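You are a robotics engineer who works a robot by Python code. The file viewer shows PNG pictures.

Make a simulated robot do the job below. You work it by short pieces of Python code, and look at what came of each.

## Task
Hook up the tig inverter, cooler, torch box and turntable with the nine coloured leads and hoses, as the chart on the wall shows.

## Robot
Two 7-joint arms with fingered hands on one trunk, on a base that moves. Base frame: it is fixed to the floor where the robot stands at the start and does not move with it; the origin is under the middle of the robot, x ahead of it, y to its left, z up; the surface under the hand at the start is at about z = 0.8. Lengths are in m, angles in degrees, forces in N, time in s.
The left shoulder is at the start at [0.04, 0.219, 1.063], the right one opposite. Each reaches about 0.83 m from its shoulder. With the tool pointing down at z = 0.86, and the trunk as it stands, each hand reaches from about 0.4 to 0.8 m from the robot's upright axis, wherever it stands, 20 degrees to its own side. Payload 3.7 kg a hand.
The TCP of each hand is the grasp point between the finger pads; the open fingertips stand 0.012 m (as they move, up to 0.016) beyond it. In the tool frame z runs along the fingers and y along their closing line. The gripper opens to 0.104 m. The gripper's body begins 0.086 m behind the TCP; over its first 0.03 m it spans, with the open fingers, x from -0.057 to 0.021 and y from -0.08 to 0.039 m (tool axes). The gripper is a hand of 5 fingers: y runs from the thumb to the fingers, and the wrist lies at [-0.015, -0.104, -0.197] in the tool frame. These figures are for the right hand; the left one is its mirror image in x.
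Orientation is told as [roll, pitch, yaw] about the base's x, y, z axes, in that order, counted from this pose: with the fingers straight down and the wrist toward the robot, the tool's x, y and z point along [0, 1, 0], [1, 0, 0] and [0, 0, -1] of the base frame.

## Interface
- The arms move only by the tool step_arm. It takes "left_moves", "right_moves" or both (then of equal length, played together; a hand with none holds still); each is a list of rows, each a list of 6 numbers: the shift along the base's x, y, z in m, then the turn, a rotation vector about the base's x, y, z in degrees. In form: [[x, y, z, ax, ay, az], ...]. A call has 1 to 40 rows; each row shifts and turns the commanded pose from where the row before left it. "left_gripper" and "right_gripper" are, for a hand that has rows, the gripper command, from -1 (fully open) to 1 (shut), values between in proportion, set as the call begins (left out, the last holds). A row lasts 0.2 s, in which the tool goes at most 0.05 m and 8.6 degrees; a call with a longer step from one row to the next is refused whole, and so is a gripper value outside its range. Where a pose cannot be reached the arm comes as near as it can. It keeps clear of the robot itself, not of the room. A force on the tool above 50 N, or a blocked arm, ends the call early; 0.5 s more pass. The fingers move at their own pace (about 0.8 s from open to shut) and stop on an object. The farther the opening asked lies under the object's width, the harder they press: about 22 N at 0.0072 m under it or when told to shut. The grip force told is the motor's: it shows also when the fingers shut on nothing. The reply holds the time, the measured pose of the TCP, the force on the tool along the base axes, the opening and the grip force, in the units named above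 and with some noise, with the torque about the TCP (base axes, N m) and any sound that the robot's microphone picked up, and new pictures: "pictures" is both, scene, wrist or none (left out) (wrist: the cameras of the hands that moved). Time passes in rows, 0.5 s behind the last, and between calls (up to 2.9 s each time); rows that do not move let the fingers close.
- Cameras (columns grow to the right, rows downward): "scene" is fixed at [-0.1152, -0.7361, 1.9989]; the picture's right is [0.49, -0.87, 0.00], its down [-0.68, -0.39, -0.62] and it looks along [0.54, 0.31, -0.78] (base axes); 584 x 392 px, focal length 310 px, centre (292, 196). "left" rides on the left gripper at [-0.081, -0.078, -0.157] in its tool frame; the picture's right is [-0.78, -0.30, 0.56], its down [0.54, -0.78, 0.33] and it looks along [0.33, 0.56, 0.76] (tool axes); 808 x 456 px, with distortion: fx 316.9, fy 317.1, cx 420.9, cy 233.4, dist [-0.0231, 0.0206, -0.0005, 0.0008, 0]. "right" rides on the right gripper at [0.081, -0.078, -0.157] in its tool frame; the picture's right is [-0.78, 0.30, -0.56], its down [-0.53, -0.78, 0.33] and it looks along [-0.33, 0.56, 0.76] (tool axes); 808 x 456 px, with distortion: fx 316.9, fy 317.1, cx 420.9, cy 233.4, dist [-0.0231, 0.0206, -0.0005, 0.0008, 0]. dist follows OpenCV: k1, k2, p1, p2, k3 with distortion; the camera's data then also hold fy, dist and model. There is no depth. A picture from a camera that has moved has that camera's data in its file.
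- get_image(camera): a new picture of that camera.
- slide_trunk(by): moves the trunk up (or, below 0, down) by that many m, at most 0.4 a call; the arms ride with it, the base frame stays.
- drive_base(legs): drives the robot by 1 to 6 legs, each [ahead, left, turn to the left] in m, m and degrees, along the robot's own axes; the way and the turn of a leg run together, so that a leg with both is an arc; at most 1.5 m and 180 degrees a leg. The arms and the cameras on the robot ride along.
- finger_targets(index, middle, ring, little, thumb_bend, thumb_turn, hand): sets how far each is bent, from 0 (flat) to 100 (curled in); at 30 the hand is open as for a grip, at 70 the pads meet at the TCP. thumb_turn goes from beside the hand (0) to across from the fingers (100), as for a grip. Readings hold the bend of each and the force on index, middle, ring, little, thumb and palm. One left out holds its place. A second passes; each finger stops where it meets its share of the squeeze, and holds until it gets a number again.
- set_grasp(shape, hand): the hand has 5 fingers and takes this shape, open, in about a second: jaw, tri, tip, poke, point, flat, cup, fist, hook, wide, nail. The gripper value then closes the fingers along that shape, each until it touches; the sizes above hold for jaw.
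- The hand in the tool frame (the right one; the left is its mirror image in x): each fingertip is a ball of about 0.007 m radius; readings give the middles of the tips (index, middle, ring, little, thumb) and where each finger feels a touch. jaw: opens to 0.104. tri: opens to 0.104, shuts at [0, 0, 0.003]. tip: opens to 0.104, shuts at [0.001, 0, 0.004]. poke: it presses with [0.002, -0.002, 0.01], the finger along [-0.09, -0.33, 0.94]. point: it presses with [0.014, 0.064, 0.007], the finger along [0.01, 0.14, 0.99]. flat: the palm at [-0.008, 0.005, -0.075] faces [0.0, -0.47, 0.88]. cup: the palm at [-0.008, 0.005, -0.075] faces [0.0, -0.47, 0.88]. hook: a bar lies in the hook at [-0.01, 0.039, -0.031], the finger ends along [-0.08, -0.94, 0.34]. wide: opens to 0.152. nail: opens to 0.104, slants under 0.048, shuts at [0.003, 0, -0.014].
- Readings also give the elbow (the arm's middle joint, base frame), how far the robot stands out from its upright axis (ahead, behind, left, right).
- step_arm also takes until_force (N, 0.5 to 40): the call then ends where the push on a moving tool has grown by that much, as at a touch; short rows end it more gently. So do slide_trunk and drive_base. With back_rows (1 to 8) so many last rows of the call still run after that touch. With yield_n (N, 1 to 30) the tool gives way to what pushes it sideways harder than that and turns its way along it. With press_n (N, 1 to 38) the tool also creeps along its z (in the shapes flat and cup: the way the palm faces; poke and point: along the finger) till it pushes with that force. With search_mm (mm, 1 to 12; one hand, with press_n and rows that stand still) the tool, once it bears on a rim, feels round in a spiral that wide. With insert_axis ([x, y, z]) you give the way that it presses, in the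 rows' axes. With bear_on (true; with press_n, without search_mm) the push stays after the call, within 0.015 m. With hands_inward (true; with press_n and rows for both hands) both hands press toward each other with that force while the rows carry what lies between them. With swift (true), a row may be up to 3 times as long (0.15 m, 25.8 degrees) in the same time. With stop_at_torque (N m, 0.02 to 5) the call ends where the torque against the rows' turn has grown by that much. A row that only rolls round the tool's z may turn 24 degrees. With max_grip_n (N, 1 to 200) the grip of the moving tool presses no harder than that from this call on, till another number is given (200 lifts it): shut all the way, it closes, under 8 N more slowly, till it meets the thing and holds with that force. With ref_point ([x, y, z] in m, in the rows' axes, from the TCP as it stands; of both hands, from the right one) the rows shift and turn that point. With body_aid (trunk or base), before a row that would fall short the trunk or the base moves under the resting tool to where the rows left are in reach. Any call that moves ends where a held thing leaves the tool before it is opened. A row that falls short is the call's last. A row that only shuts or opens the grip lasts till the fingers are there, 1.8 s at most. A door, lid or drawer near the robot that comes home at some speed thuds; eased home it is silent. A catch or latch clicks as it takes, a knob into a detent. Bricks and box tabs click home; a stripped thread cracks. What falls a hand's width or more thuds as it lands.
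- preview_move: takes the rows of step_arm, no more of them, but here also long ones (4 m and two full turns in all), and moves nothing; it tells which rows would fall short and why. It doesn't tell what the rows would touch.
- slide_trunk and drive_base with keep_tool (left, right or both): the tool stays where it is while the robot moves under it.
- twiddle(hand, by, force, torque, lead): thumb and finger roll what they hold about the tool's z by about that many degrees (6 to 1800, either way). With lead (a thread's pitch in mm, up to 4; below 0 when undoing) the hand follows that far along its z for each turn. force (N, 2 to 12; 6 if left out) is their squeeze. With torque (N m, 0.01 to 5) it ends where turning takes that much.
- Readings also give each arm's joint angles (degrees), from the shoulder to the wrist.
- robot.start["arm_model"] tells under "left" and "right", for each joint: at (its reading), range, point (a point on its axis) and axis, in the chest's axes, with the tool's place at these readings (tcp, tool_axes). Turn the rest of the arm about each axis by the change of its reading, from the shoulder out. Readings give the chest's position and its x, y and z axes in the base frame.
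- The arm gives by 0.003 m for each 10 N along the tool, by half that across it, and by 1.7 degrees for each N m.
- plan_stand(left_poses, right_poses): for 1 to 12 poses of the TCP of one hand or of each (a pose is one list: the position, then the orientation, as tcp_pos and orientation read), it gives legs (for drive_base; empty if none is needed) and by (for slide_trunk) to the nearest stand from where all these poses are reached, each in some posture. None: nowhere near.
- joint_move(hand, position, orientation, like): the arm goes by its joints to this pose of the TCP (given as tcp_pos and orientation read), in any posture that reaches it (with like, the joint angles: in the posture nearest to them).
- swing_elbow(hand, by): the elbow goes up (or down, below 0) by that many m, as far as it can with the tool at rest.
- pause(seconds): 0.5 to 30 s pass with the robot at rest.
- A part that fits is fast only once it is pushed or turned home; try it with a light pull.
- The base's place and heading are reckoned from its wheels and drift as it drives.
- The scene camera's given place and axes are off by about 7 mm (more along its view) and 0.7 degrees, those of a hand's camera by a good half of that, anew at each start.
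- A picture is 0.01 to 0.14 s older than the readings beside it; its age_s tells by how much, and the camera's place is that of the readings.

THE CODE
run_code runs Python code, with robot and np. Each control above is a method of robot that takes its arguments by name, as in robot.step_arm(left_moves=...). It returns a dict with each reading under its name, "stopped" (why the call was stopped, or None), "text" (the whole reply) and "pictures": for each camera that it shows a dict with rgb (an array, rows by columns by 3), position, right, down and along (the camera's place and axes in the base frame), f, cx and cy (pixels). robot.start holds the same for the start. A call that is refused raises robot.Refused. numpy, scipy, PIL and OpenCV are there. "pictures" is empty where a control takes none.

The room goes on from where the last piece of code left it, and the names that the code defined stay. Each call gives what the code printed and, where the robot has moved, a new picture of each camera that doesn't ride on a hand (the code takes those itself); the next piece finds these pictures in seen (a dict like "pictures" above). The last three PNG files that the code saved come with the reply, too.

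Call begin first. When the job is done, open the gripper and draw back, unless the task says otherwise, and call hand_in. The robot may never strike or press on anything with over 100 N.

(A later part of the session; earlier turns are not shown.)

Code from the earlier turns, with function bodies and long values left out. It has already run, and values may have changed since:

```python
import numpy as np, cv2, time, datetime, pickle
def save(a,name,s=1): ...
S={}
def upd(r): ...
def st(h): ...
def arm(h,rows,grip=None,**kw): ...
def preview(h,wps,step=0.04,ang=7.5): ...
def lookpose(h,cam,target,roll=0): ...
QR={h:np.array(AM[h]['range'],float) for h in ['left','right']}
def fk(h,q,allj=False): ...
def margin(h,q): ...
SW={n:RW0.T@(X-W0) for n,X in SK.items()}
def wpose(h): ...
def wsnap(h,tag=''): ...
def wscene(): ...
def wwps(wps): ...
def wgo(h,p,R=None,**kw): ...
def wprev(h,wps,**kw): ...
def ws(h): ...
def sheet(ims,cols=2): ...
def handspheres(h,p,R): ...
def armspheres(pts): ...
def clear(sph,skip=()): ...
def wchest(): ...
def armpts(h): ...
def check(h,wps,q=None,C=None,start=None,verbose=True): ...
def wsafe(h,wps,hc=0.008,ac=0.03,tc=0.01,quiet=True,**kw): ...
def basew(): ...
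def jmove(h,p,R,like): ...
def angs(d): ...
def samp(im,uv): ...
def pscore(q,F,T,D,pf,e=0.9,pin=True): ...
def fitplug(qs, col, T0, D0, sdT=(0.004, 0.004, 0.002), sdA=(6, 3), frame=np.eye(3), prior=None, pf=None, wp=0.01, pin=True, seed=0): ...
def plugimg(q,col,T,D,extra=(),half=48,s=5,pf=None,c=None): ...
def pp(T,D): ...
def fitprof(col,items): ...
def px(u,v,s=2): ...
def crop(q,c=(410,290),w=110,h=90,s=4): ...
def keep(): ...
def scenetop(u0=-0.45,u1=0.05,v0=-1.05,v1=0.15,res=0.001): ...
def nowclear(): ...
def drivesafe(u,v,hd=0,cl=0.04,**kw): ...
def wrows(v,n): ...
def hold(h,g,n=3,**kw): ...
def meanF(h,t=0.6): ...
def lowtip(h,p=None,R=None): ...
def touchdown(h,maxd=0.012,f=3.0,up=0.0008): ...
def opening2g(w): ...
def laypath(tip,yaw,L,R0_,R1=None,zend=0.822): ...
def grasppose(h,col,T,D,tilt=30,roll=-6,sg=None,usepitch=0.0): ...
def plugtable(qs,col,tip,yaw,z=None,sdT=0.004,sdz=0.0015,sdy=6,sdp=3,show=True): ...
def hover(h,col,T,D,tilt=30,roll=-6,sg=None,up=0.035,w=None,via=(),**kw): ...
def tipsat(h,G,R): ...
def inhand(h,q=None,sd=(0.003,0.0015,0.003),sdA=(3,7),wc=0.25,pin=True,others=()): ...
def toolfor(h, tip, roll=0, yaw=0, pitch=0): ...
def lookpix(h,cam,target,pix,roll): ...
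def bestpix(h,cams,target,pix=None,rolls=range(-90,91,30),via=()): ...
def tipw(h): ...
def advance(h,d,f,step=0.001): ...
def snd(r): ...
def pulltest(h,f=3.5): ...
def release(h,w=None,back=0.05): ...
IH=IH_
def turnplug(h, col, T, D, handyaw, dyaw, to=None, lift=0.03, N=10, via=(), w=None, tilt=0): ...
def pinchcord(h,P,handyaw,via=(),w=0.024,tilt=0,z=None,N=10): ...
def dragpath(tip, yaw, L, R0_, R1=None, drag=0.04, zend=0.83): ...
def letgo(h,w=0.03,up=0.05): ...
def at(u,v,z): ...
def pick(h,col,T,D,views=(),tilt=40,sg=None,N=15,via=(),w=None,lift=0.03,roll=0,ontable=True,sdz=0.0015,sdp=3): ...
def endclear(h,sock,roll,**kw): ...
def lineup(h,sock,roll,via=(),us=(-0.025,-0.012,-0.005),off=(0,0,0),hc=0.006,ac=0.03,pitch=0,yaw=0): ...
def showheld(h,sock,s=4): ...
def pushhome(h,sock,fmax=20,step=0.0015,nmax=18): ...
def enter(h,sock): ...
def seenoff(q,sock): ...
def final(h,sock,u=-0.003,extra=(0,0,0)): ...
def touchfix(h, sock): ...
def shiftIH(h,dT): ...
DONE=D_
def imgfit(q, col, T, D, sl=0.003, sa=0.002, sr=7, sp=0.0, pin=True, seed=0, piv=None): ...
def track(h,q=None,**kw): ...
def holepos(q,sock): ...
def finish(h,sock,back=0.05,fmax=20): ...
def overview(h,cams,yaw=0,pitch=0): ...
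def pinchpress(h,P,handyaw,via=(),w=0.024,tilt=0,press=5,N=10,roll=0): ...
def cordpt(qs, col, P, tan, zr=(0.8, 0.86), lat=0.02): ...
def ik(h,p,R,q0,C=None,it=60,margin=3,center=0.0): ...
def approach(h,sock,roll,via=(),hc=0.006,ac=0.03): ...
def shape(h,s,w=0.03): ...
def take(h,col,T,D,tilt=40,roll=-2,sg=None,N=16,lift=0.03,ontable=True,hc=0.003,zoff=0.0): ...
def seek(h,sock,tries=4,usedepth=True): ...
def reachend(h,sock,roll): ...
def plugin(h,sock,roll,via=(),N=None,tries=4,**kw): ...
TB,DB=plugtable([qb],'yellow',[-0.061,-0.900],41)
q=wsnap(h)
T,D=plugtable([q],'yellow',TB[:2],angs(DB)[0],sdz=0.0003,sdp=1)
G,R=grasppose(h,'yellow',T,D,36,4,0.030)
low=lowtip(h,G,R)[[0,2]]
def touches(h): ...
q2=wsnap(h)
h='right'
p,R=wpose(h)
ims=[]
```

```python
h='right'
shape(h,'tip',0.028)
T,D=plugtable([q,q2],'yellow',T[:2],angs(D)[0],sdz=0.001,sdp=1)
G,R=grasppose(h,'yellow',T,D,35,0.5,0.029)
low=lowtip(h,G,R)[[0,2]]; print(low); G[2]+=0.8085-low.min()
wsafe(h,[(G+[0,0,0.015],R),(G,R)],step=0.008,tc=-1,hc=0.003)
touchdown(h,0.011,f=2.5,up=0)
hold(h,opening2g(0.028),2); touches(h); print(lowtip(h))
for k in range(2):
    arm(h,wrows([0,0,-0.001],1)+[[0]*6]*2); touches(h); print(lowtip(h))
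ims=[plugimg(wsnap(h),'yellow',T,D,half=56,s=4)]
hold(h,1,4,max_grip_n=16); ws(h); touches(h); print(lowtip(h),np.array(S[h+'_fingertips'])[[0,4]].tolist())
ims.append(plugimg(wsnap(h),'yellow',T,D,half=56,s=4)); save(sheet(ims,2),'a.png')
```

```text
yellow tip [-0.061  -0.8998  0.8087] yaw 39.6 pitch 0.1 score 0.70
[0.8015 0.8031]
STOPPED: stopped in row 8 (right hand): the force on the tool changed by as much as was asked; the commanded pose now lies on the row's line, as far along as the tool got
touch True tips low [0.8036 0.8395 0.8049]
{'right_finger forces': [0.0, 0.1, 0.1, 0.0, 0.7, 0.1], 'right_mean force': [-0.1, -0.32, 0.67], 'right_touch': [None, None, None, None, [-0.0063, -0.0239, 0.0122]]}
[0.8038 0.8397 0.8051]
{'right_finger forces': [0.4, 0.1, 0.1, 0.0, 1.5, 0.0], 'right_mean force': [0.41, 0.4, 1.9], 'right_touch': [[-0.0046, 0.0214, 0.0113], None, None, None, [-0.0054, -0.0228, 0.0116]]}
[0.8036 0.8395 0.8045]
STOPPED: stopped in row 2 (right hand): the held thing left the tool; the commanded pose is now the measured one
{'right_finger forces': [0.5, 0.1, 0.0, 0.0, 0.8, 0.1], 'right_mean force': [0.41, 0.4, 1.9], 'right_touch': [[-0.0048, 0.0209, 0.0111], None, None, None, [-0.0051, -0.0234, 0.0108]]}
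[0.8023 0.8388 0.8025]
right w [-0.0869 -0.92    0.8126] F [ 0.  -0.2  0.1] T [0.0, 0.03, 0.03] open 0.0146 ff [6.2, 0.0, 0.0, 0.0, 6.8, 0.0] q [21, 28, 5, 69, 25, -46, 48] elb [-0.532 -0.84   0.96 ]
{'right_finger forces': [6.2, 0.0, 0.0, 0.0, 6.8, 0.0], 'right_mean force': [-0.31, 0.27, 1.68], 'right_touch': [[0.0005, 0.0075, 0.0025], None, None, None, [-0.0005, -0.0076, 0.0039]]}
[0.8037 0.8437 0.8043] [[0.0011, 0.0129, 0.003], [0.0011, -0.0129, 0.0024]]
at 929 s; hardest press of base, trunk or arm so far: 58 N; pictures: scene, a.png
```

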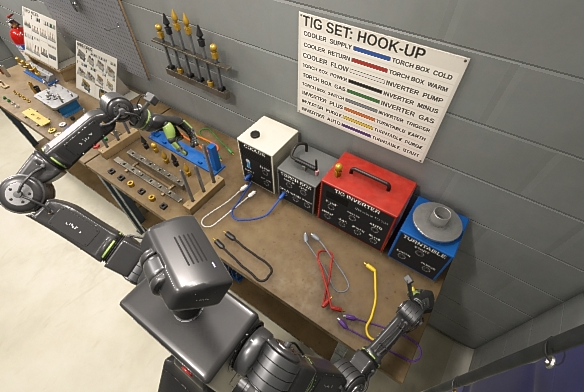

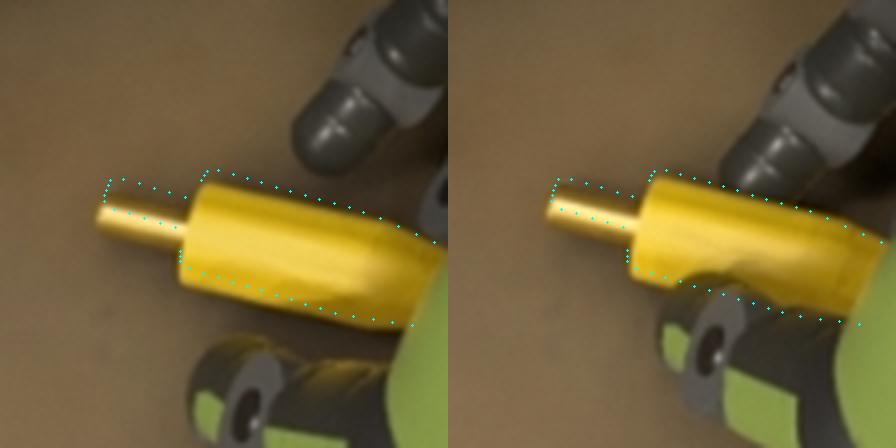

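```python
h='right'
def gs(h):
    t=np.array(S[h+'_fingertips']); o=[]
    for i in (0,1,4):
        c=S[h+'_touch'][i] if S.get(h+'_touch') else None
        if c: o.append((i,((np.array(c)-t[i])*1e3).round(1).tolist()))
    print('  open %.4f motor %.1f ff'%(S[h+'_opening'],S[h+'_finger_force']),S[h+'_finger forces'],'tips',(t[[0,4]]*1e3).round(1).tolist(),'touch',o,'bend',S[h+'_bend'])
gs(h)
for k in range(3):
    upd(robot.pause(seconds=0.7)); gs(h)
r=hold(h,1,3); gs(h); print(r['text'])
```

```text
open 0.0147 motor 7.0 ff [6.0, 0.0, 0.0, 0.0, 6.6, 0.0] tips [[1.1, 12.9, 3.0], [1.1, -12.9, 2.4]] touch [(0, [-0.5, -5.1, 0.4]), (4, [-0.1, 5.1, 0.6])] bend [65.0, 100.0, 100.0, 100.0, 65.0, 100.0]
  open 0.0147 motor 7.3 ff [5.9, 0.0, 0.1, 0.0, 6.5, 0.0] tips [[1.1, 12.9, 3.0], [1.1, -12.9, 2.4]] touch [(0, [-1.3, -4.5, -0.6]), (4, [-0.1, 4.5, 1.0])] bend [65.0, 100.0, 100.0, 100.0, 65.0, 100.0]
  open 0.0147 motor 7.1 ff [6.0, 0.0, 0.0, 0.1, 6.6, 0.1] tips [[1.1, 12.9, 3.0], [1.1, -12.9, 2.4]] touch [(0, [-1.7, -3.8, -0.2]), (4, [0.4, 5.1, 0.4])] bend [65.0, 100.0, 100.0, 100.0, 65.0, 100.0]
  open 0.0147 motor 7.1 ff [6.0, 0.0, 0.0, 0.1, 6.5, 0.1] tips [[1.1, 12.9, 3.0], [1.1, -12.9, 2.4]] touch [(0, [-0.2, -3.6, 0.3]), (4, [-0.3, 4.5, 0.3])] bend [65.0, 100.0, 100.0, 100.0, 65.0, 100.0]
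  open 0.0147 motor 7.2 ff [5.9, 0.0, 0.1, 0.0, 6.5, 0.0] tips [[1.1, 12.9, 3.0], [1.1, -12.9, 2.4]] touch [(0, [-0.8, -3.7, 0.3]), (4, [0.4, 5.0, 0.3])] bend [65.0, 100.0, 100.0, 100.0, 65.0, 100.0]
clock: 932.1
left_tcp_pos: [0.3464, -0.0946, 1.3294]
left_orientation: [-32.5, 10.3, 13.5]
left_ft_force: [-0.1, -0.4, 1.2]
left_mean force: [-0.04, -0.21, -0.1]
left_ft_torque: [0.02, 0.01, -0.01]
left_opening: 0.036
left_finger_force: 0.0
left_shape: tri
left_bend: [56.0, 56.0, 95.0, 96.0, 56.0, 100.0]
left_finger forces: [0.1, 0.1, 0.0, 0.0, 0.0, 0.0]
left_fingertips: [[-0.0093, 0.0249, 0.0046], [0.008, 0.0246, 0.0033], [0.0253, -0.0065, -0.055], [0.0363, -0.0081, -0.0616], [-0.0005, -0.0261, 0.0038]]
left_joint angles: [23.0, 130.1, 0.4, 100.8, -36.1, 67.9, -140.4]
left_elbow: [-0.0277, 0.0531, 1.4096]
right_tcp_pos: [0.5307, -0.9017, 0.8116]
right_orientation: [34.7, 0.1, -54.4]
right_ft_force: [0.2, -0.1, 0.7]
right_mean force: [0.14, 0.15, 0.53]
right_ft_torque: [0.04, 0.02, -0.04]
right_opening: 0.0147
right_finger_force: 7.2
right_shape: tip
right_bend: [65.0, 100.0, 100.0, 100.0, 65.0, 100.0]
right_finger forces: [5.9, 0.0, 0.1, 0.0, 6.5, 0.0]
right_fingertips: [[0.0011, 0.0129, 0.003], [-0.0074, -0.0018, -0.0597], [-0.0246, -0.0041, -0.0666], [-0.0366, -0.0048, -0.0711], [0.0011, -0.0129, 0.0024]]
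right_touch: [[0.0003, 0.0092, 0.0033], -, -, -, [0.0015, -0.0079, 0.0027]]
right_joint angles: [21.1, 28.3, 5.0, 69.3, 25.1, -45.7, 47.9]
right_elbow: [0.0925, -0.7912, 0.9589]
right joints allow a turn about the tool's z of: [90.0, -30.0]
trunk travel left (down, up): [-0.451, 0.021]
robot x, y, heading: [-0.0399, -0.4134, -4.0]
stands out: [0.628, 0.306, 0.533, 0.531]
chest position: [-0.0385, -0.4093, 1.2128]
chest axes: [[0.9974, -0.0724, -0.001], [0.0724, 0.9974, -0.0002], [0.001, 0.0002, 1.0]]
hardest press of base, trunk or arm so far: 58 N
stops so far: 1
at 932 s; hardest press of base, trunk or arm so far: 58 N; pictures: scene
```

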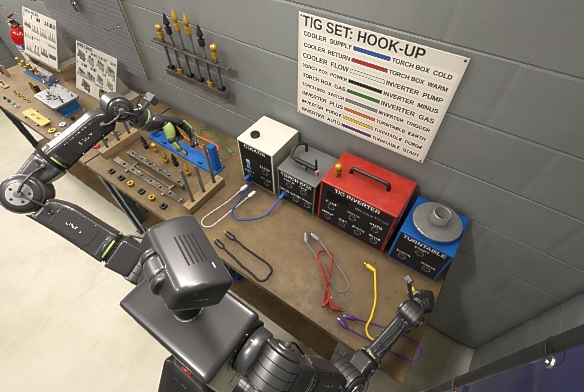

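```python
h='right'
hold(h,1,3,max_grip_n=18); gs(h); ws(h)
upd(robot.pause(seconds=0.7)); gs(h)
save(plugimg(wsnap(h),'yellow',T,D,half=56,s=4),'a.png')
```

```text
open 0.0145 motor 8.2 ff [6.2, 0.1, 0.0, 0.0, 6.7, 0.0] tips [[0.5, 12.5, 3.7], [1.1, -12.9, 2.4]] touch [(0, [0.6, -3.2, -1.1]), (4, [-0.1, 5.0, 2.2])] bend [65.0, 100.0, 100.0, 100.0, 65.0, 100.0]
right w [-0.0869 -0.9202  0.8125] F [-1.   0.1  0.9] T [-0.01, 0.02, 0.01] open 0.0145 ff [6.2, 0.1, 0.0, 0.0, 6.7, 0.0] q [21, 28, 5, 69, 25, -46, 48] elb [-0.532 -0.84   0.96 ]
  open 0.0146 motor 8.4 ff [6.6, 0.0, 0.1, 0.1, 6.6, 0.0] tips [[0.5, 12.5, 3.7], [1.1, -12.9, 2.4]] touch [(0, [-0.7, -3.2, 0.4]), (4, [0.8, 5.4, -0.2])] bend [65.0, 100.0, 100.0, 100.0, 65.0, 100.0]
at 934 s; hardest press of base, trunk or arm so far: 58 N; pictures: scene, a.png
```

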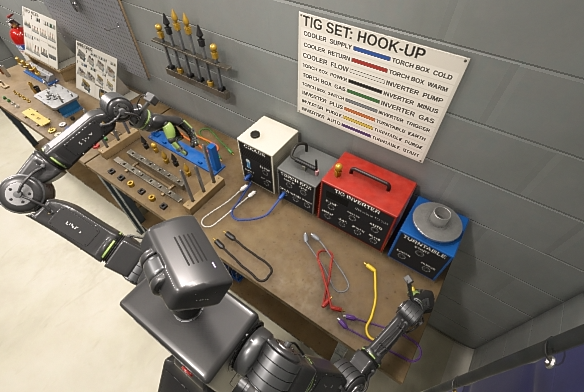

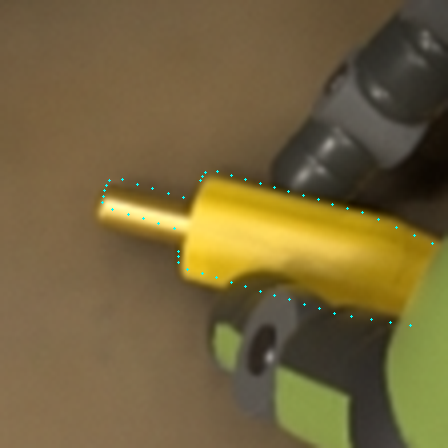

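```python
h='right'
hold(h,opening2g(0.023),3); gs(h); print(lowtip(h))
arm(h,wrows([0,0,0.0006],1)+[[0]*6]*2); gs(h); print(lowtip(h))
hold(h,1,4,max_grip_n=16); gs(h); ws(h); print(lowtip(h))
save(plugimg(wsnap(h),'yellow',T,D,half=56,s=4),'a.png'); gs(h)
```

```text
open 0.0217 motor 0.0 ff [0.4, 0.0, 0.0, 0.1, 0.3, 0.0] tips [[0.2, 16.6, 3.5], [0.9, -16.3, 3.1]] touch [(0, [-5.0, 1.6, 7.9]), (4, [-5.4, -2.8, 8.1])] bend [62.0, 100.0, 100.0, 100.0, 62.0, 100.0]
[0.8029 0.8506 0.8037]
  open 0.0231 motor 0.2 ff [0.2, 0.0, 0.0, 0.0, 0.3, 0.1] tips [[-0.4, 17.3, 4.3], [0.9, -16.3, 3.1]] touch [(4, [-6.3, -2.6, 8.4])] bend [61.0, 100.0, 100.0, 100.0, 62.0, 100.0]
[0.8019 0.8506 0.8037]
  open 0.0156 motor 7.1 ff [6.0, 0.1, 0.0, 0.0, 6.7, 0.0] tips [[0.5, 12.9, 3.2], [0.3, -12.9, 1.5]] touch [(0, [-1.1, -4.4, -0.2]), (4, [-0.8, 4.8, 2.5])] bend [65.0, 96.0, 98.0, 99.0, 65.0, 100.0]
right w [-0.0852 -0.9203  0.8128] F [-0.1  0.6  1. ] T [0.01, 0.0, -0.03] open 0.0156 ff [6.0, 0.1, 0.0, 0.0, 6.7, 0.0] q [21, 28, 5, 69, 25, -46, 48] elb [-0.532 -0.84   0.96 ]
[0.8034 0.8443 0.8048]
  open 0.0145 motor 7.1 ff [5.5, 0.0, 0.1, 0.0, 5.5, 0.1] tips [[0.1, 13.0, 3.5], [0.3, -12.9, 1.5]] touch [(0, [0.1, -3.2, -0.8]), (4, [0.5, 5.5, 1.6])] bend [65.0, 99.0, 100.0, 100.0, 65.0, 100.0]
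at 938 s; hardest press of base, trunk or arm so far: 58 N; pictures: scene, a.png
```

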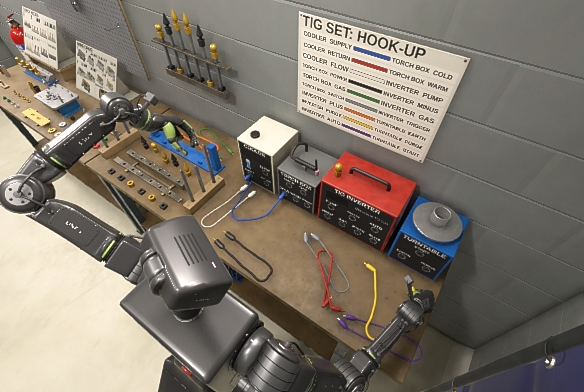

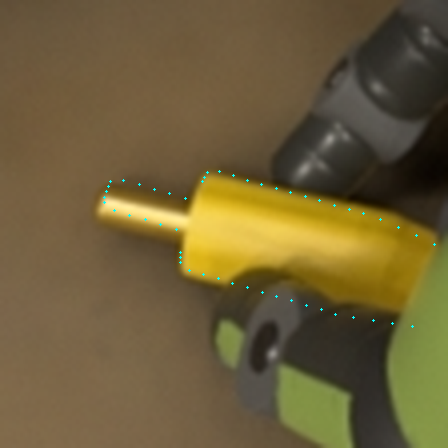

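```python
h='right'
arm(h,wrows([0,0,-0.001],2)+[[0]*6]*2); gs(h); print(S[h+'_mean force'],lowtip(h))
hold(h,opening2g(0.020),3); gs(h); print(S[h+'_mean force'],lowtip(h))
arm(h,wrows([0,0,-0.001],1)+[[0]*6]*2); gs(h); print(S[h+'_mean force'],lowtip(h))
hold(h,1,4,max_grip_n=16); gs(h); print(S[h+'_mean force'],lowtip(h))
save(plugimg(wsnap(h),'yellow',T,D,half=56,s=4),'a.png'); gs(h)
```

```text
open 0.0146 motor 16.0 ff [13.4, 0.0, 0.1, 0.0, 12.3, 0.0] tips [[1.4, 13.3, 3.0], [1.6, -12.2, 2.3]] touch [(0, [-1.7, -4.2, 1.3]), (4, [-0.9, 3.8, 0.8])] bend [66.0, 100.0, 100.0, 100.0, 65.0, 100.0]
[-0.55, 0.37, 2.81] [0.8038 0.8486 0.8045]
  open 0.0213 motor 0.0 ff [2.5, 0.0, 0.1, 0.1, 1.0, 0.0] tips [[0.8, 15.3, 2.8], [1.7, -14.4, 2.7]] touch [(0, [-4.4, -0.3, 7.7]), (4, [-4.9, 0.3, 6.6])] bend [64.0, 100.0, 100.0, 100.0, 63.0, 100.0]
[0.2, 0.27, 3.09] [0.8035 0.8492 0.8041]
  open 0.0187 motor 0.1 ff [3.5, 0.0, 0.0, 0.0, 0.3, 0.0] tips [[0.5, 15.3, 3.9], [0.8, -14.5, 2.0]] touch [(0, [-5.4, -0.6, 6.3])] bend [64.0, 100.0, 100.0, 100.0, 63.0, 100.0]
[0.22, 0.52, 3.21] [0.8036 0.8504 0.8053]
  open 0.0123 motor 16.1 ff [14.5, 0.0, 0.0, 0.1, 18.2, 0.1] tips [[3.1, 11.2, 3.8], [1.3, -13.0, 3.0]] touch [(0, [-1.2, -3.8, -0.1]), (4, [-0.1, 3.3, 1.1])] bend [67.0, 97.0, 99.0, 100.0, 65.0, 100.0]
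[-0.44, 0.2, 3.46] [0.8048 0.8445 0.8045]
  open 0.0123 motor 16.7 ff [14.5, 0.1, 0.1, 0.1, 18.0, 0.0] tips [[3.1, 11.2, 3.8], [1.3, -13.0, 3.0]] touch [(0, [-1.1, -4.2, 0.5]), (4, [-0.8, 2.5, 0.8])] bend [67.0, 100.0, 100.0, 100.0, 65.0, 100.0]
at 944 s; hardest press of base, trunk or arm so far: 58 N; pictures: scene, a.png
```

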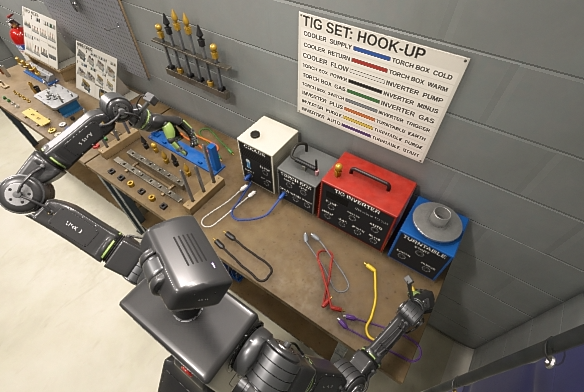

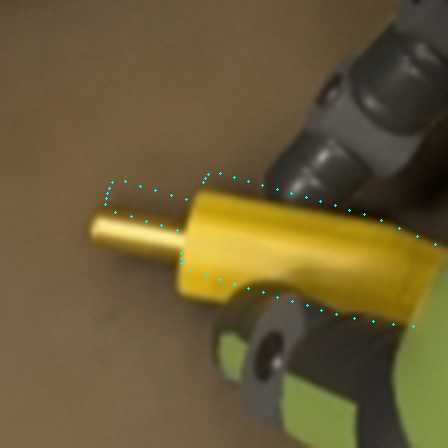

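```python
h='right'
p,R=wpose(h); IH[h]=dict(col='yellow',T=R.T@(T-p),D=R.T@D)
for k in range(3):
    arm(h,wrows([0,0,0.003],1)+[[0]*6]*2); gs(h)
upd(robot.pause(seconds=2)); gs(h)
q,T2,D2=inhand(h,sdA=(6,9)); save(plugimg(q,'yellow',T2,D2,half=56,s=4),'a.png'); gs(h)
```

```text
open 0.0114 motor 7.4 ff [7.3, 0.0, 0.0, 0.0, 6.8, 0.0] tips [[0.8, 12.7, 4.4], [1.3, -13.0, 3.0]] touch [(0, [-0.8, -4.4, -0.5]), (4, [1.0, 5.1, 0.2])] bend [65.0, 100.0, 100.0, 100.0, 65.0, 100.0]
  open 0.0115 motor 6.8 ff [7.0, 0.0, 0.1, 0.0, 6.9, 0.0] tips [[0.8, 12.7, 4.4], [1.3, -13.0, 3.0]] touch [(0, [-1.0, -4.7, -0.4]), (4, [0.7, 4.9, -0.1])] bend [65.0, 100.0, 100.0, 100.0, 65.0, 100.0]
  open 0.0115 motor 7.3 ff [7.0, 0.1, 0.0, 0.1, 7.0, 0.1] tips [[0.8, 12.7, 4.4], [1.3, -13.0, 3.0]] touch [(0, [-0.4, -4.8, -0.1]), (4, [0.8, 3.8, 0.1])] bend [65.0, 100.0, 100.0, 100.0, 65.0, 100.0]
  open 0.0115 motor 7.1 ff [7.0, 0.0, 0.1, 0.1, 6.9, 0.0] tips [[0.8, 12.7, 4.4], [1.3, -13.0, 3.0]] touch [(0, [-1.4, -4.9, -0.1]), (4, [0.1, 5.0, -0.7])] bend [65.0, 100.0, 100.0, 100.0, 65.0, 100.0]
inhand [ 0.0268 -0.0042  0.02  ] tilt 29.5 skew -7.5 moved mm [ 1.7 -5.4 -2.9] score 0.80 gaps [12.8 51.8 13. ] s [32.2 69.4 29.1] | world tip [-0.0645 -0.8959  0.8179] yaw 47.1 pitch 5.2
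  open 0.0101 motor 6.7 ff [6.8, 0.1, 0.0, 0.1, 6.6, 0.0] tips [[0.8, 12.7, 4.4], [1.3, -13.0, 3.0]] touch [(0, [0.2, -4.6, -1.3]), (4, [-0.3, 4.5, -0.1])] bend [64.0, 100.0, 100.0, 100.0, 65.0, 100.0]
at 949 s; hardest press of base, trunk or arm so far: 58 N; pictures: scene, a.png
```

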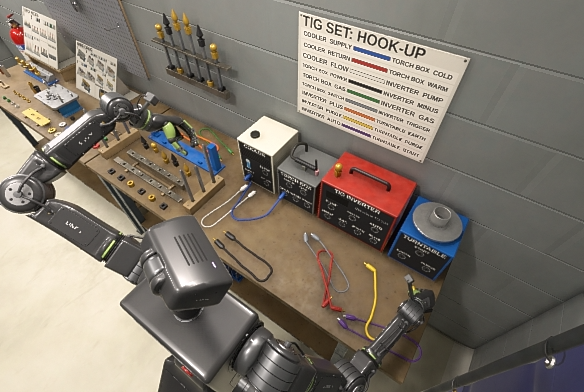

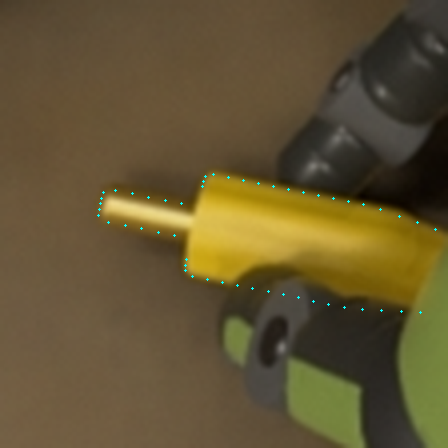

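```python
h='right'
p,R=wpose(h); wgo(h,p+[0,0,0.025],R,step=0.006); gs(h)
q,T2,D2=inhand(h,sdA=(3,6))
for ro in (-10,0,10,20): print(ro,endclear(h,'TPURGE',ro))
reachend(h,'TPURGE',0)
via=[toolfor(h,SW['TPURGE']+[-0.05,0.01,-0.005],roll=0,yaw=22)]
ims=approach(h,'TPURGE',0,via); gs(h)
ok,i2=seek(h,'TPURGE',3); ims+=i2; ws(h); gs(h); print(ok)
save(sheet(ims[-5:],5),'a.png')
```

```text
open 0.0101 motor 7.3 ff [6.7, 0.0, 0.1, 0.0, 6.7, 0.0] tips [[0.8, 12.7, 4.4], [1.3, -13.0, 3.0]] touch [(0, [-0.4, -4.8, -0.1]), (4, [0.1, 4.7, 0.0])] bend [64.0, 100.0, 100.0, 100.0, 65.0, 100.0]
inhand [ 0.0279 -0.0048  0.0187] tilt 26.6 skew -8.5 moved mm [ 1.2 -0.7 -1.3] score 0.76 gaps [12.8 53.5 12.8] s [33.  67.2 29.3] | world tip [-0.0639 -0.8948  0.8439] yaw 48.2 pitch 8.0
-10 (-0.012, 'cam', 'platter')
0 (-0.004, 'cam', 'platter')
10 (0.006, 'cam', 'platter')
20 (0.011, 'cam', 'platter')
   end posture [58, 11, 0, 28, -35, -65, 108] err 0.000
check right hand (0.03, 'cam', 'platter') arm (0.102, 'fore', 'turn') tip (0.036, 'tcp', 'table') ikerr 0.000 margin 35 q2max 27 [42, 13, 2, 58, -30, -77, 100]
inhand [ 0.026  -0.0042  0.0207] tilt 31.7 skew -7.2 moved mm [-1.4  1.2  2. ] score 0.50 gaps [12.5 50.  12.9] s [30.6 71.1 29.6] | world tip [-0.0231 -0.9214  0.8584] yaw -1.3 pitch -5.0
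   tip off mm [-23.    0.2  -1.6] fit 0.50 end clearance (0.01, 'cam', 'platter')
inhand [ 0.0267 -0.003   0.0207] tilt 30.7 skew -4.4 moved mm [-0.1  0.1  0.2] score 0.71 gaps [12.6 50.6 12.8] s [30.5 71.  29.7] | world tip [-0.0083 -0.9233  0.8601] yaw -2.7 pitch 1.0
   tip off mm [-8.3 -1.8  0.1] fit 0.71 end clearance (0.011, 'cam', 'platter')
  open 0.0112 motor 6.9 ff [6.4, 0.0, 0.0, 0.0, 6.3, 0.1] tips [[2.0, 11.9, 4.7], [1.4, -13.3, 3.4]] touch [(0, [-0.9, -4.0, -0.4]), (4, [1.3, 5.3, -0.7])] bend [65.0, 100.0, 100.0, 100.0, 65.0, 100.0]
  try 0: off mm [-5.4  1.4  0. ] yaw 0.1 pitch -0.2 fit 0.72 moved 0.1 ring 0.76
  try 0: off mm [-3.   0.2  0.2] yaw 0.1 pitch -0.2 fit 0.64 moved 0.2 ring 0.68
STOPPED: stopped in row 6 (right hand): the force on the tool changed by as much as was asked; the commanded pose now lies on the row's line, as far along as the tool got
  first stop: u -1.0 F -2.0 [-1.   0.  -0.1]
  pushed 3: u -0.9 F -8.7 [-0.9 -0.3 -0.3] fit 0.62
  miss: on panel mm [-1.   0.  -0.1] depth fix 0.0 grazing 0.18
  try 1: off mm [-4.8 -3.8  2.3] yaw -5.5 pitch 2.2 fit 0.60 moved 4.3 ring 0.78
  try 1: off mm [-2.1  1.5 -2.2] yaw -2.8 pitch 1.0 fit 0.57 moved 2.2 ring 0.66
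  try 1: off mm [-3.8  1.8 -0.5] yaw -1.6 pitch 0.5 fit 0.65 moved 0.8 ring 0.73
  try 1: off mm [-3. -0.  1.] yaw -1.4 pitch 0.4 fit 0.73 moved 0.2 ring 0.71
STOPPED: stopped in row 5 (right hand): the force on the tool changed by as much as was asked; the commanded pose now lies on the row's line, as far along as the tool got
  first stop: u -1.9 F -2.3 [-1.9 -0.1 -0.3]
  pushed 3: u -1.6 F -7.5 [-1.6  2.2  0.8] fit 0.63
  miss: on panel mm [-1.9 -0.1 -0.3] depth fix 0.0 grazing 0.17
  try 2: off mm [-4.8 -2.2  1.8] yaw -5.4 pitch 2.2 fit 0.58 moved 3.2 ring 0.74
  try 2: off mm [-3.4  1.1 -1.4] yaw -2.8 pitch 1.1 fit 0.63 moved 1.6 ring 0.69
  try 2: off mm [-4.1  2.1 -0.2] yaw 0.6 pitch -0.3 fit 0.68 moved 2.8 ring 0.71
  try 2: off mm [-2.4 -1.  -0.3] yaw -0.3 pitch -0.0 fit 0.59 moved 0.9 ring 0.68
STOPPED: stopped in row 6 (right hand): the force on the tool changed by as much as was asked; the commanded pose now lies on the row's line, as far along as the tool got
  first stop: u -1.2 F -2.2 [-1.2 -1.3  0.1]
  pushed 2: u -0.8 F -8.1 [-0.8 -2.2 -0.7] fit 0.65
  miss: on panel mm [-1.2 -1.3  0.1] depth fix 0.0 grazing 0.17
right w [-0.0372 -0.9234  0.8646] F [-0.4  0.3  0.2] T [-0.01, 0.0, -0.01] open 0.0108 ff [6.6, 0.1, 0.1, 0.0, 6.5, 0.0] q [42, 13, 3, 57, -29, -70, 99] elb [-0.43  -0.758  0.996]
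  open 0.0108 motor 7.1 ff [6.6, 0.1, 0.1, 0.0, 6.5, 0.0] tips [[-0.5, 13.2, 4.1], [2.4, -13.6, 2.7]] touch [(0, [1.9, -5.8, 0.1]), (4, [0.8, 6.6, 0.6])] bend [64.0, 100.0, 100.0, 100.0, 66.0, 100.0]
False
at 989 s; hardest press of base, trunk or arm so far: 58 N; pictures: scene, a.png
```

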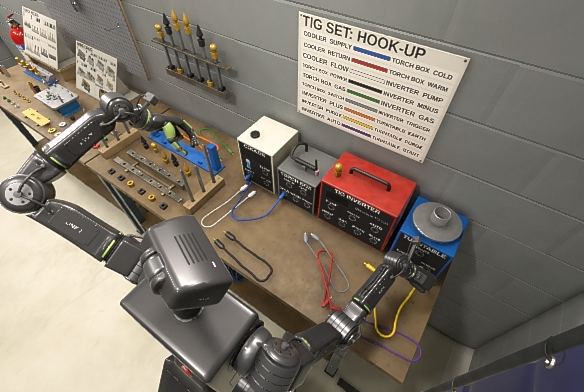

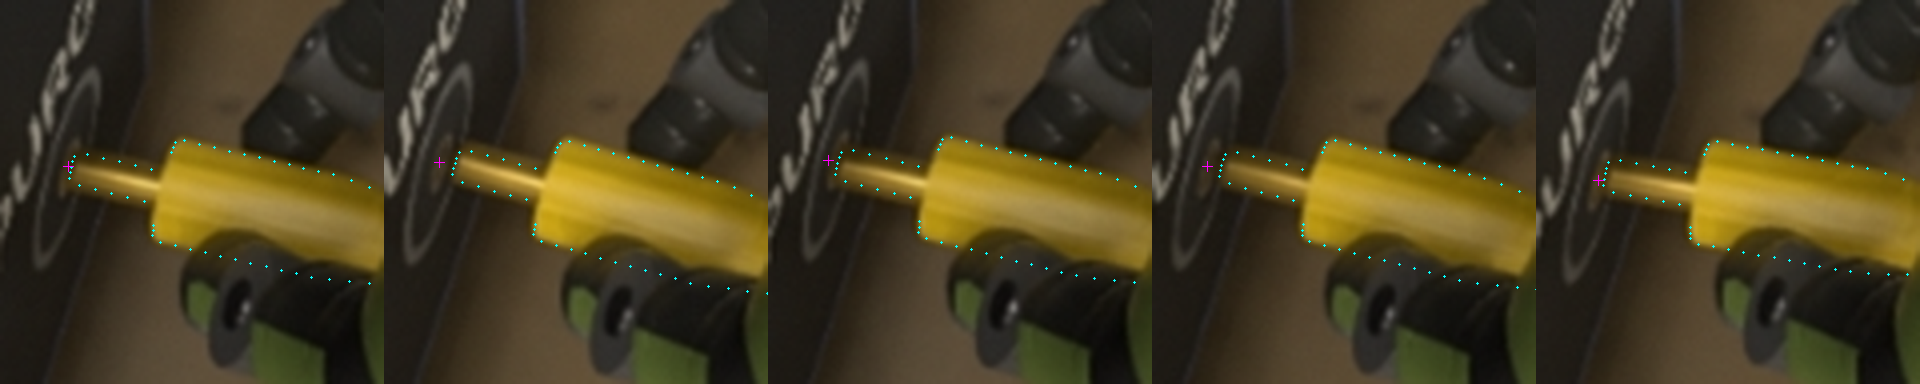

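```python
print(nowclear(), wpose('left')[0], basew())
tg=SW['TPURGE']+[-0.01,0,0]
cands=[]
o='right'; oth=handspheres(o,*wpose(o))+armspheres(armpts(o))+[('tcp',wpose(o)[0],0.04)]; OP=np.array([s[1] for s in oth]); Or=np.array([s[2] for s in oth])
t0=time.time()
for cam in [(-0.10,-0.62,0.93),(-0.14,-0.60,0.95),(-0.12,-0.55,0.95),(-0.16,-0.62,0.90),(-0.10,-0.66,0.90)]:
  for pix in [(600,230),(600,120),(421,120),(421,233),(250,150)]:
    for ro in range(-180,180,30):
        tp,tR=lookpix('left',np.array(cam),tg,pix,ro) if pix!=(421,233) else lookpose('left',np.array(cam),tg,ro)
        hs=handspheres('left',tp,tR)+[('tcp',tp,0.04)]
        dd=min((np.linalg.norm(OP-c,axis=1)-Or-r).min() for n,c,r in hs); cl=clear(hs)
        if dd<0.04 or cl[0]<0.03: continue
        best=None
        for q0 in (S['left_joint angles'],[30,20,0,80,0,0,0],[60,60,0,70,0,0,-60]):
            qq,e,pts=ik('left',tp,tR,q0,wchest(),center=1.0)
            if e<0.001:
                sp=armspheres(pts); ca=clear(sp)[0]; da=min((np.linalg.norm(OP-c,axis=1)-Or-r).min() for n,c,r in sp)
                if ca>0.04 and da>0.03 and (best is None or margin('left',qq)>best[0]): best=(round(margin('left',qq)),cam,pix,ro,round(dd,3),cl[0],ca,np.round(qq).astype(int).tolist(),tp.round(2).tolist())
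        if best: cands.append(best)
cands.sort(reverse=True)
for c in cands[:15]: print(c)
print(time.time()-t0, QR['left'].tolist())
```

```text
{'left': ((0.425, 'fore', 'rod3'), (0.304, 'knuck', 'rod3')), 'right': ((0.102, 'fore', 'turn'), (0.03, 'cam', 'platter'))} [-0.3247 -0.1262  1.3296] (np.float64(-0.6893071255279909), np.float64(-0.4717902123507952), np.float64(-0.19753764573295785))
(19, (-0.12, -0.55, 0.95), (600, 230), -150, np.float64(0.051), 0.05, 0.126, [59, -4, -87, 53, -72, 25, -50], [-0.17, -0.73, 0.9])
0.4368603229522705 [[-66.0, 170.0], [-23.0, 147.0], [-147.0, 147.0], [2.0, 144.0], [-164.0, 164.0], [-115.0, 115.0], [-172.0, 172.0]]
at 989 s; hardest press of base, trunk or arm so far: 58 N; pictures: none, as the robot has not moved
```

```python
src16='''
def gs(h):
    t=np.array(S[h+'_fingertips']); o=[]
    for i in (0,1,4):
        c=S[h+'_touch'][i] if S.get(h+'_touch') else None
        if c: o.append((i,((np.array(c)-t[i])*1e3).round(1).tolist()))
    print('  open %.4f motor %.1f ff'%(S[h+'_opening'],S[h+'_finger_force']),S[h+'_finger forces'],'tips',(t[[0,4]]*1e3).round(1).tolist(),'touch',o)
def other(h): return 'left' if h=='right' else 'right'
def bodysph(h,pose=None,q=None):
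    p,R=pose or wpose(h)
    if pose is None: pts=armpts(h)
    else: pts=ik(h,p,R,S[h+'_joint angles'] if q is None else q,wchest())[2]
    return handspheres(h,p,R)+armspheres(pts)+[('tcp',p,0.03)]
def sphd(A,B):
    PA=np.array([s[1] for s in A]); PB=np.array([s[1] for s in B]); ra=np.array([s[2] for s in A]); rb=np.array([s[2] for s in B])
    return float((np.linalg.norm(PA[:,None]-PB[None],axis=2)-ra[:,None]-rb[None]).min())
def trunksph():
    u,v,hd=basew(); c=wchest()[0]
    return [('trunk',np.array([u+0.02,v+dv,z]),0.13) for dv in(-0.05,0.05) for z in np.arange(0.7,c[2]+0.15,0.08)]
def sight(cam,tg,sph):
    d=tg-cam; L=np.linalg.norm(d); d=d/L; P=np.array([s[1] for s in sph])-cam; r=np.array([s[2] for s in sph]); t=np.clip(P@d,0,L)
    return float((np.linalg.norm(P-t[:,None]*d,axis=1)-r).min())
def sidecam(o,sock,oth,n=4000,side=1,seed=0,dist=(0.17,0.42),el=(-5,28),az=(14,50),show=4,keepq=0.02):
    rng=np.random.default_rng(seed); tg=SW[sock]+[-0.008,0,0]; out=[]; qn=np.array(S[o+'_joint angles']); C=wchest(); tr=trunksph()
    blk=[s for s in oth if s[0]!='tcp']+[('plug',SW[s]+[-du,0,0],0.014) for s in DONE for du in(0.012,0.03,0.05)]
    for k in range(n):
        d=rng.uniform(*dist); e=np.radians(rng.uniform(*el)); a=np.radians(rng.uniform(*az))
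        cam=tg+d*np.array([-np.cos(e)*np.sin(a),side*np.cos(e)*np.cos(a),np.sin(e)])
        pix=(rng.uniform(470,730),rng.uniform(60,390)) if rng.random()<0.75 else (rng.uniform(330,470),rng.uniform(60,140))
        if o=='right': pix=(842-pix[0],pix[1])
        tp,tR=lookpix(o,cam,tg,pix,rng.uniform(-180,180))
        hs=handspheres(o,tp,tR)+[('tcp',tp-tR[:,2]*0.01,0.035)]; cl=clear(hs)[0]
        if cl<0.03 or sphd(hs,oth)<0.035 or sight(cam,tg,blk)<0.008 or sphd(hs,tr)<0.03: continue
        for q0 in (qn,[30,20,0,80,0,0,0],[50,60,0,70,0,0,-60] if o=='left' else [50,60,0,70,0,0,60]):
            qq,er,pts=ik(o,tp,tR,q0,C,center=1.0,it=40)
            if er>0.001: continue
            sp=armspheres(pts); ca=clear(sp)[0]; m=margin(o,qq)
            if ca<0.045 or sphd(sp,oth)<0.03 or sphd(sp[4:],tr)<0.01 or m<8: continue
            out.append((-100*d+0.25*min(m,25)-keepq*np.abs(qq-qn).max()*2-np.degrees(e)*0.15,tp,tR,qq,d,np.degrees(e),np.degrees(a),pix,cl,ca)); break
    out.sort(key=lambda x:-x[0])
    for c in out[:show]: print('   side %.1f d %.2f el %.0f az %.0f'%(c[0],c[4],c[5],c[6]),np.round(c[7]),'cl %.3f %.3f'%c[8:],'tcp',c[1].round(2),np.round(c[3]).astype(int).tolist())
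    return out
def jclear(h,q0,q1,oth):
    c,Rc=wchest(); b=(9,'',''); d=9; T=[]
    for t in np.linspace(0,1,20):
        tcp,Rt,pts,_=fk(h,np.array(q0)+(np.array(q1)-np.array(q0))*t,True); tcp=Rc@tcp+c; T.append(tcp)
        sp=handspheres(h,tcp,Rc@Rt)+armspheres(pts@Rc.T+c)+[('tcp',tcp,0.03)]; b=min(b,clear(sp)); d=min(d,sphd(sp,oth))
    return b,round(d,3),np.array(T)
'''
open('lib16.py','w').write(src16); exec(src16)
t0=time.time()
oth=bodysph('right')+bodysph('right',toolfor('right',SW['TPURGE']+[0.018,0,0]))
cs=sidecam('left','TPURGE',oth,n=8000,show=10); print(len(cs),time.time()-t0)
```

```text
side -41.2 d 0.37 el 5 az 38 [685. 163.] cl 0.038 0.089 tcp [-0.06 -0.69  0.97] [41, -14, -49, 44, 16, 25, -34]
   side -41.2 d 0.36 el 18 az 20 [669. 183.] cl 0.054 0.143 tcp [-0.2  -0.76  0.9 ] [61, -10, -85, 49, -77, 34, -55]
   side -41.9 d 0.39 el 12 az 20 [624. 169.] cl 0.032 0.093 tcp [-0.2  -0.73  0.89] [48, -5, -73, 54, -78, 28, -72]
   side -42.4 d 0.40 el 2 az 36 [648. 154.] cl 0.039 0.075 tcp [-0.09 -0.67  0.96] [36, -9, -48, 54, 3, 24, -31]
   side -42.7 d 0.40 el 0 az 35 [506. 163.] cl 0.033 0.078 tcp [-0.07 -0.69  0.89] [47, -11, -61, 39, -1, 15, -6]
   side -42.8 d 0.42 el 6 az 15 [622. 238.] cl 0.046 0.104 tcp [-0.18 -0.7   0.9 ] [50, -2, -70, 52, -66, 39, -55]
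   side -43.0 d 0.38 el 14 az 31 [636. 197.] cl 0.044 0.119 tcp [-0.22 -0.78  0.89] [47, -10, -77, 62, -133, 27, -7]
   side -43.1 d 0.39 el 6 az 20 [530. 291.] cl 0.061 0.135 tcp [-0.13 -0.75  0.9 ] [59, -14, -79, 38, -67, 28, -16]
   side -43.1 d 0.39 el 10 az 39 [592. 217.] cl 0.042 0.101 tcp [-0.07 -0.7   0.94] [46, -11, -56, 44, 15, 14, 0]
   side -43.1 d 0.40 el 9 az 15 [717. 349.] cl 0.068 0.125 tcp [-0.2  -0.71  0.9 ] [61, -8, -76, 41, -62, 59, -35]
41 13.749233961105347
at 989 s; hardest press of base, trunk or arm so far: 58 N; pictures: none, as the robot has not moved
```

```python
c=cs[3]; tp,tR,qq=c[1:4]
mid=tp+[-0.13,0.20,0.14]
qm,e,pts=ik('left',mid,tR,qq,wchest(),center=1.0); print(mid,np.round(qm),e)
b,d,Tj=jclear('left',S['left_joint angles'],qm,bodysph('right')); print(b,d,Tj.min(0),Tj.max(0))
check('left',[(tp,tR)],q=qm,start=(mid,tR))
if b[0]>0.06 and d>0.05:
    jmove('left',mid,tR,qm); ws('left')
    check('left',[(tp,tR)]); print(wprev('left',[(tp,tR)]))
```

```text
[-0.2193 -0.4659  1.1026] [ 20.  32. -40. 125.  10.  -7. -20.] 3.5383256414202857e-16
(0.119, 'cam', 'rod3') 0.251 [-0.326  -0.4659  1.1026] [-0.1725 -0.1233  1.3307]
check left hand (0.039, 'cam', 'table') arm (0.075, 'fore', 'table') tip (0.079, 'tcp', 'inv') ikerr 0.000 margin 14 q2max 29 [36, -9, -48, 54, 1, 24, -30]
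Traceback (most recent call last):
  File "code121", line 7, in <module>
    jmove('left',mid,tR,qm); ws('left')
    ~~~~~^^^^^^^^^^^^^^^^^^
Refused: it found no way there; nothing moved
at 989 s; hardest press of base, trunk or arm so far: 58 N; pictures: scene
```

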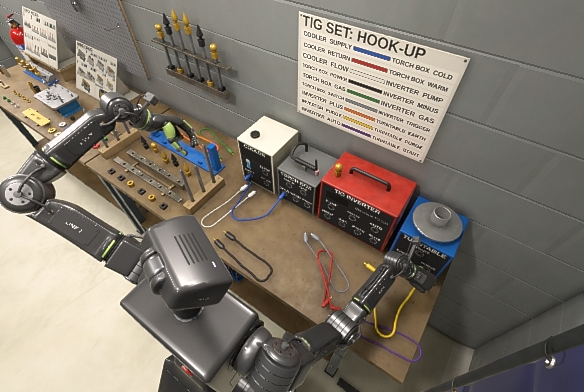

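```python
src='''
def qpose(h,q):
    c,Rc=wchest(); t,Rt=fk(h,q); return Rc@t+c,Rc@Rt
def jgo(h,q,cl=0.05,od=0.04):
    b,d,Tj=jclear(h,S[h+'_joint angles'],q,bodysph(other(h))); print('jgo',b,d,Tj.min(0).round(2),Tj.max(0).round(2))
    if b[0]<cl or d<od: raise RuntimeError('joint path too close')
    p,R=qpose(h,q); r=jmove(h,p,R,q); ws(h)
    if r.get('stopped'): raise RuntimeError(r['stopped'])
'''
open('lib16.py','a').write(src); exec(src)
q0=np.array(S['left_joint angles']); 
qm=np.array([30,25,-42,105,5,15,-28.]); print(qpose('left',qm)[0], check('left',[(tp,tR)],q=qm,start=qpose('left',qm))['hand'])
for f in (0.5,1.0):
    try: jgo('left',q0+(qm-q0)*f)
    except robot.Refused as e: print('refused',f,e); break
```

```text
check left hand (0.039, 'cam', 'table') arm (0.075, 'fore', 'table') tip (0.079, 'tcp', 'inv') ikerr 0.000 margin 14 q2max 22 [36, -8, -49, 54, 4, 24, -32]
[-0.1568 -0.4814  1.1392] (0.039, 'cam', 'table')
jgo (0.099, 'wrist', 'rod3') 0.342 [-0.33 -0.19  1.24] [-0.19 -0.12  1.33]
refused 0.5 it found no way there; nothing moved
at 989 s; hardest press of base, trunk or arm so far: 58 N; pictures: scene
```

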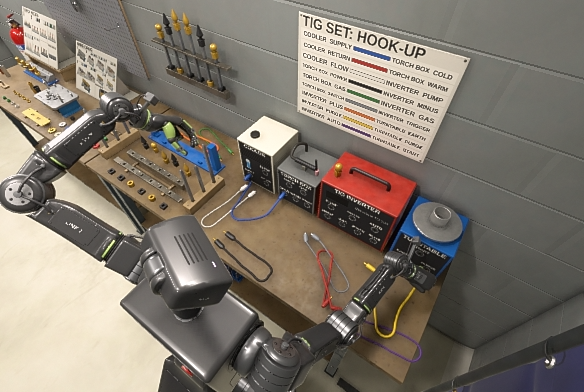

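```python
q0=np.array(S['left_joint angles']); p0,R0l=wpose('left')
print(p0,qpose('left',q0)[0])
pm,Rm=qpose('left',qm)
print(preview('left',wwps([(pm,Rm)]))['text'])
check('left',[(pm,Rm)])
try: jgo('left',q0+(qm-q0)*0.15)
except robot.Refused as e: print('refused',e)
```

```text
[-0.3247 -0.1262  1.3296] [-0.326  -0.1233  1.3307]
left hand would fall short: row 9, 10, 11, 12, 13, 14, 15, 16, 17, 18, 19, 20 (row 9: joint 4 at its end (1 is at the shoulder); short by 0.022 m and 7.0 degrees; another posture of the arm reaches the last pose; with body_aid the robot looks for a place from which the rows are in reach)
left fingertips at the last pose, as now bent (base frame): [[0.482, -0.482, 1.147], [0.484, -0.472, 1.161], [0.45, -0.415, 1.143], [0.446, -0.404, 1.151], [0.506, -0.443, 1.125]]
check left hand (0.161, 'cam', 'table') arm (0.24, 'upper', 'rod3') tip (0.162, 'tcp', 'inv') ikerr 0.215 margin 1 q2max 146 [-65, 130, 75, 118, -163, 7, -156]
jgo (0.248, 'knuck', 'rod3') 0.342 [-0.33 -0.14  1.31] [-0.29 -0.12  1.33]
left w [-0.2873 -0.1378  1.3077] F [ 0.  -0.2 -0.7] T [0.01, 0.0, 0.0] open 0.036 ff [0.0, 0.0, 0.0, 0.1, 0.1, 0.0] q [25, 115, -7, 101, -28, 60, -125] elb [-0.685  0.037  1.344]
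at 990 s; hardest press of base, trunk or arm so far: 58 N; pictures: scene
```

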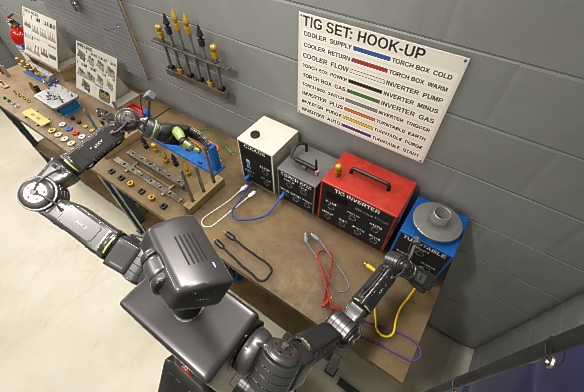

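```python
q0=np.array(S['left_joint angles'])
for qv in ([45,80,-15,100,-15,40,-90],[50,60,-25,100,-8,30,-65],[40,40,-38,100,0,20,-40]):
    print(qv,qpose('left',qv)[0],jclear('left',q0,qv,bodysph('right'))[:2]); q0=np.array(qv)
try:
    for qv in ([45,80,-15,100,-15,40,-90],[50,60,-25,100,-8,30,-65],[40,40,-38,100,0,20,-40]): jgo('left',np.array(qv,float),cl=0.08)
except robot.Refused as e: print('refused',e)
```

```text
[45, 80, -15, 100, -15, 40, -90] [-0.2318 -0.1478  1.4326] ((0.214, 'fore', 'rod3'), 0.346)
[50, 60, -25, 100, -8, 30, -65] [-0.1593 -0.2054  1.4015] ((0.14, 'fore', 'rod3'), 0.343)
[40, 40, -38, 100, 0, 20, -40] [-0.0975 -0.3541  1.2073] ((0.125, 'fore', 'rod3'), 0.335)
jgo (0.214, 'fore', 'rod3') 0.346 [-0.29 -0.15  1.31] [-0.23 -0.14  1.43]
refused it found no way there; nothing moved
at 990 s; hardest press of base, trunk or arm so far: 58 N; pictures: scene
```

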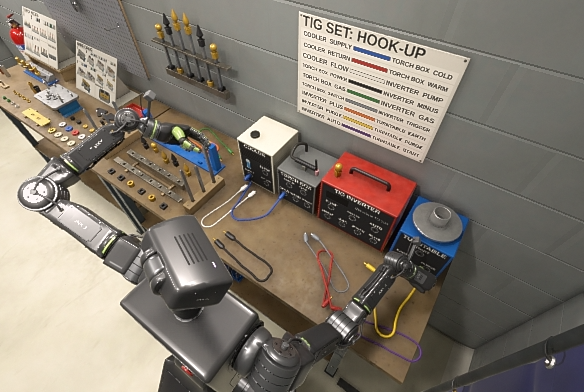

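```python
def tryj(h,qv,cl=0.08):
    try: jgo(h,np.array(qv,float),cl=cl); return True
    except robot.Refused as e: print('refused',qv,e); return False
tryj('left',[30,112,-7,101,-15,35,-65])
tryj('left',[38,100,-10,101,-15,35,-65])
tryj('left',[42,88,-13,101,-15,35,-65])
tryj('left',[45,76,-16,101,-15,35,-65])
```

```text
jgo (0.248, 'knuck', 'rod3') 0.346 [-0.29 -0.14  1.31] [-0.23 -0.1   1.45]
left w [-0.2281 -0.0949  1.4507] F [-0.2 -0.2  0.5] T [0.04, 0.0, 0.0] open 0.036 ff [0.1, 0.1, 0.0, 0.1, 0.1, 0.1] q [30, 114, -9, 101, -11, 35, -68] elb [-0.694  0.044  1.332]
jgo (0.298, 'wrist', 'rod3') 0.347 [-0.23 -0.09  1.45] [-0.23 -0.09  1.46]
left w [-0.232  -0.0942  1.4574] F [-0.2  0.1  0.9] T [0.01, 0.02, 0.04] open 0.036 ff [0.1, 0.0, 0.0, 0.1, 0.0, 0.1] q [38, 102, -11, 101, -11, 35, -69] elb [-0.667  0.061  1.277]
jgo (0.246, 'fore', 'rod3') 0.348 [-0.23 -0.11  1.44] [-0.22 -0.09  1.46]
left w [-0.2174 -0.112   1.442 ] F [ 0.9 -1.5  0.8] T [-0.04, 0.01, -0.04] open 0.036 ff [0.0, 0.0, 0.0, 0.0, 0.1, 0.0] q [14, 116, -12, 101, 46, 44, -112] elb [-0.662  0.038  1.353]
jgo (0.193, 'fore', 'rod3') 0.346 [-0.22 -0.15  1.42] [-0.2  -0.1   1.44]
left w [-0.2002 -0.145   1.4261] F [-0.3  0.2 -0.4] T [0.01, 0.02, -0.02] open 0.036 ff [0.0, 0.0, 0.0, 0.1, 0.0, 0.0] q [-3, 114, 2, 101, 55, 49, -117] elb [-0.621  0.039  1.339]
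at 996 s; hardest press of base, trunk or arm so far: 58 N; pictures: scene
```

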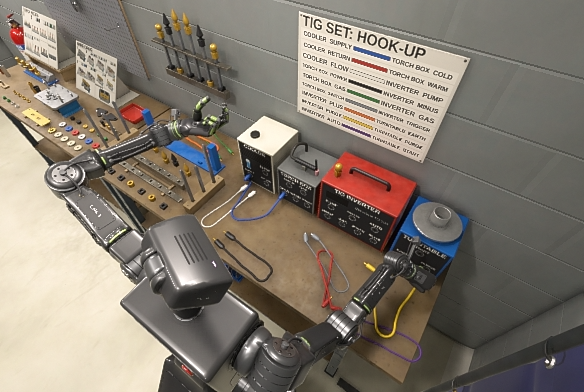

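```python
for k in range(3):
    r=upd(robot.swing_elbow(hand='left',by=-0.08)); ws('left'); print([l for l in r['text'].split('\n') if 'elbow' in l and 'right' not in l], nowclear()['left'])
```

```text
left w [-0.1995 -0.1446  1.4252] F [-0.2  0.5 -0.1] T [0.0, 0.01, -0.03] open 0.036 ff [0.0, 0.0, 0.0, 0.0, 0.0, 0.0] q [-18, 99, 30, 101, 30, 38, -100] elb [-0.613  0.063  1.269]
['left_elbow: [0.0726, 0.1149, 1.2682]'] ((0.213, 'fore', 'rod3'), (0.209, 'wrist', 'rod3'))
left w [-0.1996 -0.1449  1.4251] F [-0.9  0.  -0.7] T [-0.01, -0.01, 0.01] open 0.036 ff [0.0, 0.0, 0.0, 0.0, 0.0, 0.1] q [-48, 96, 64, 101, 19, 36, -92] elb [-0.608  0.066  1.243]
['left_elbow: [0.0779, 0.1175, 1.2421]'] ((0.211, 'fore', 'rod3'), (0.21, 'wrist', 'rod3'))
left w [-0.1997 -0.1447  1.4238] F [-0.1  0.1 -0.5] T [-0.02, -0.04, -0.05] open 0.036 ff [0.0, 0.0, 0.1, 0.0, 0.1, 0.1] q [-57, 95, 75, 101, 17, 36, -90] elb [-0.603  0.065  1.235]
['left_elbow: [0.0827, 0.1164, 1.234]'] ((0.208, 'fore', 'rod3'), (0.208, 'wrist', 'rod3'))
at 1000 s; hardest press of base, trunk or arm so far: 58 N; pictures: scene
```

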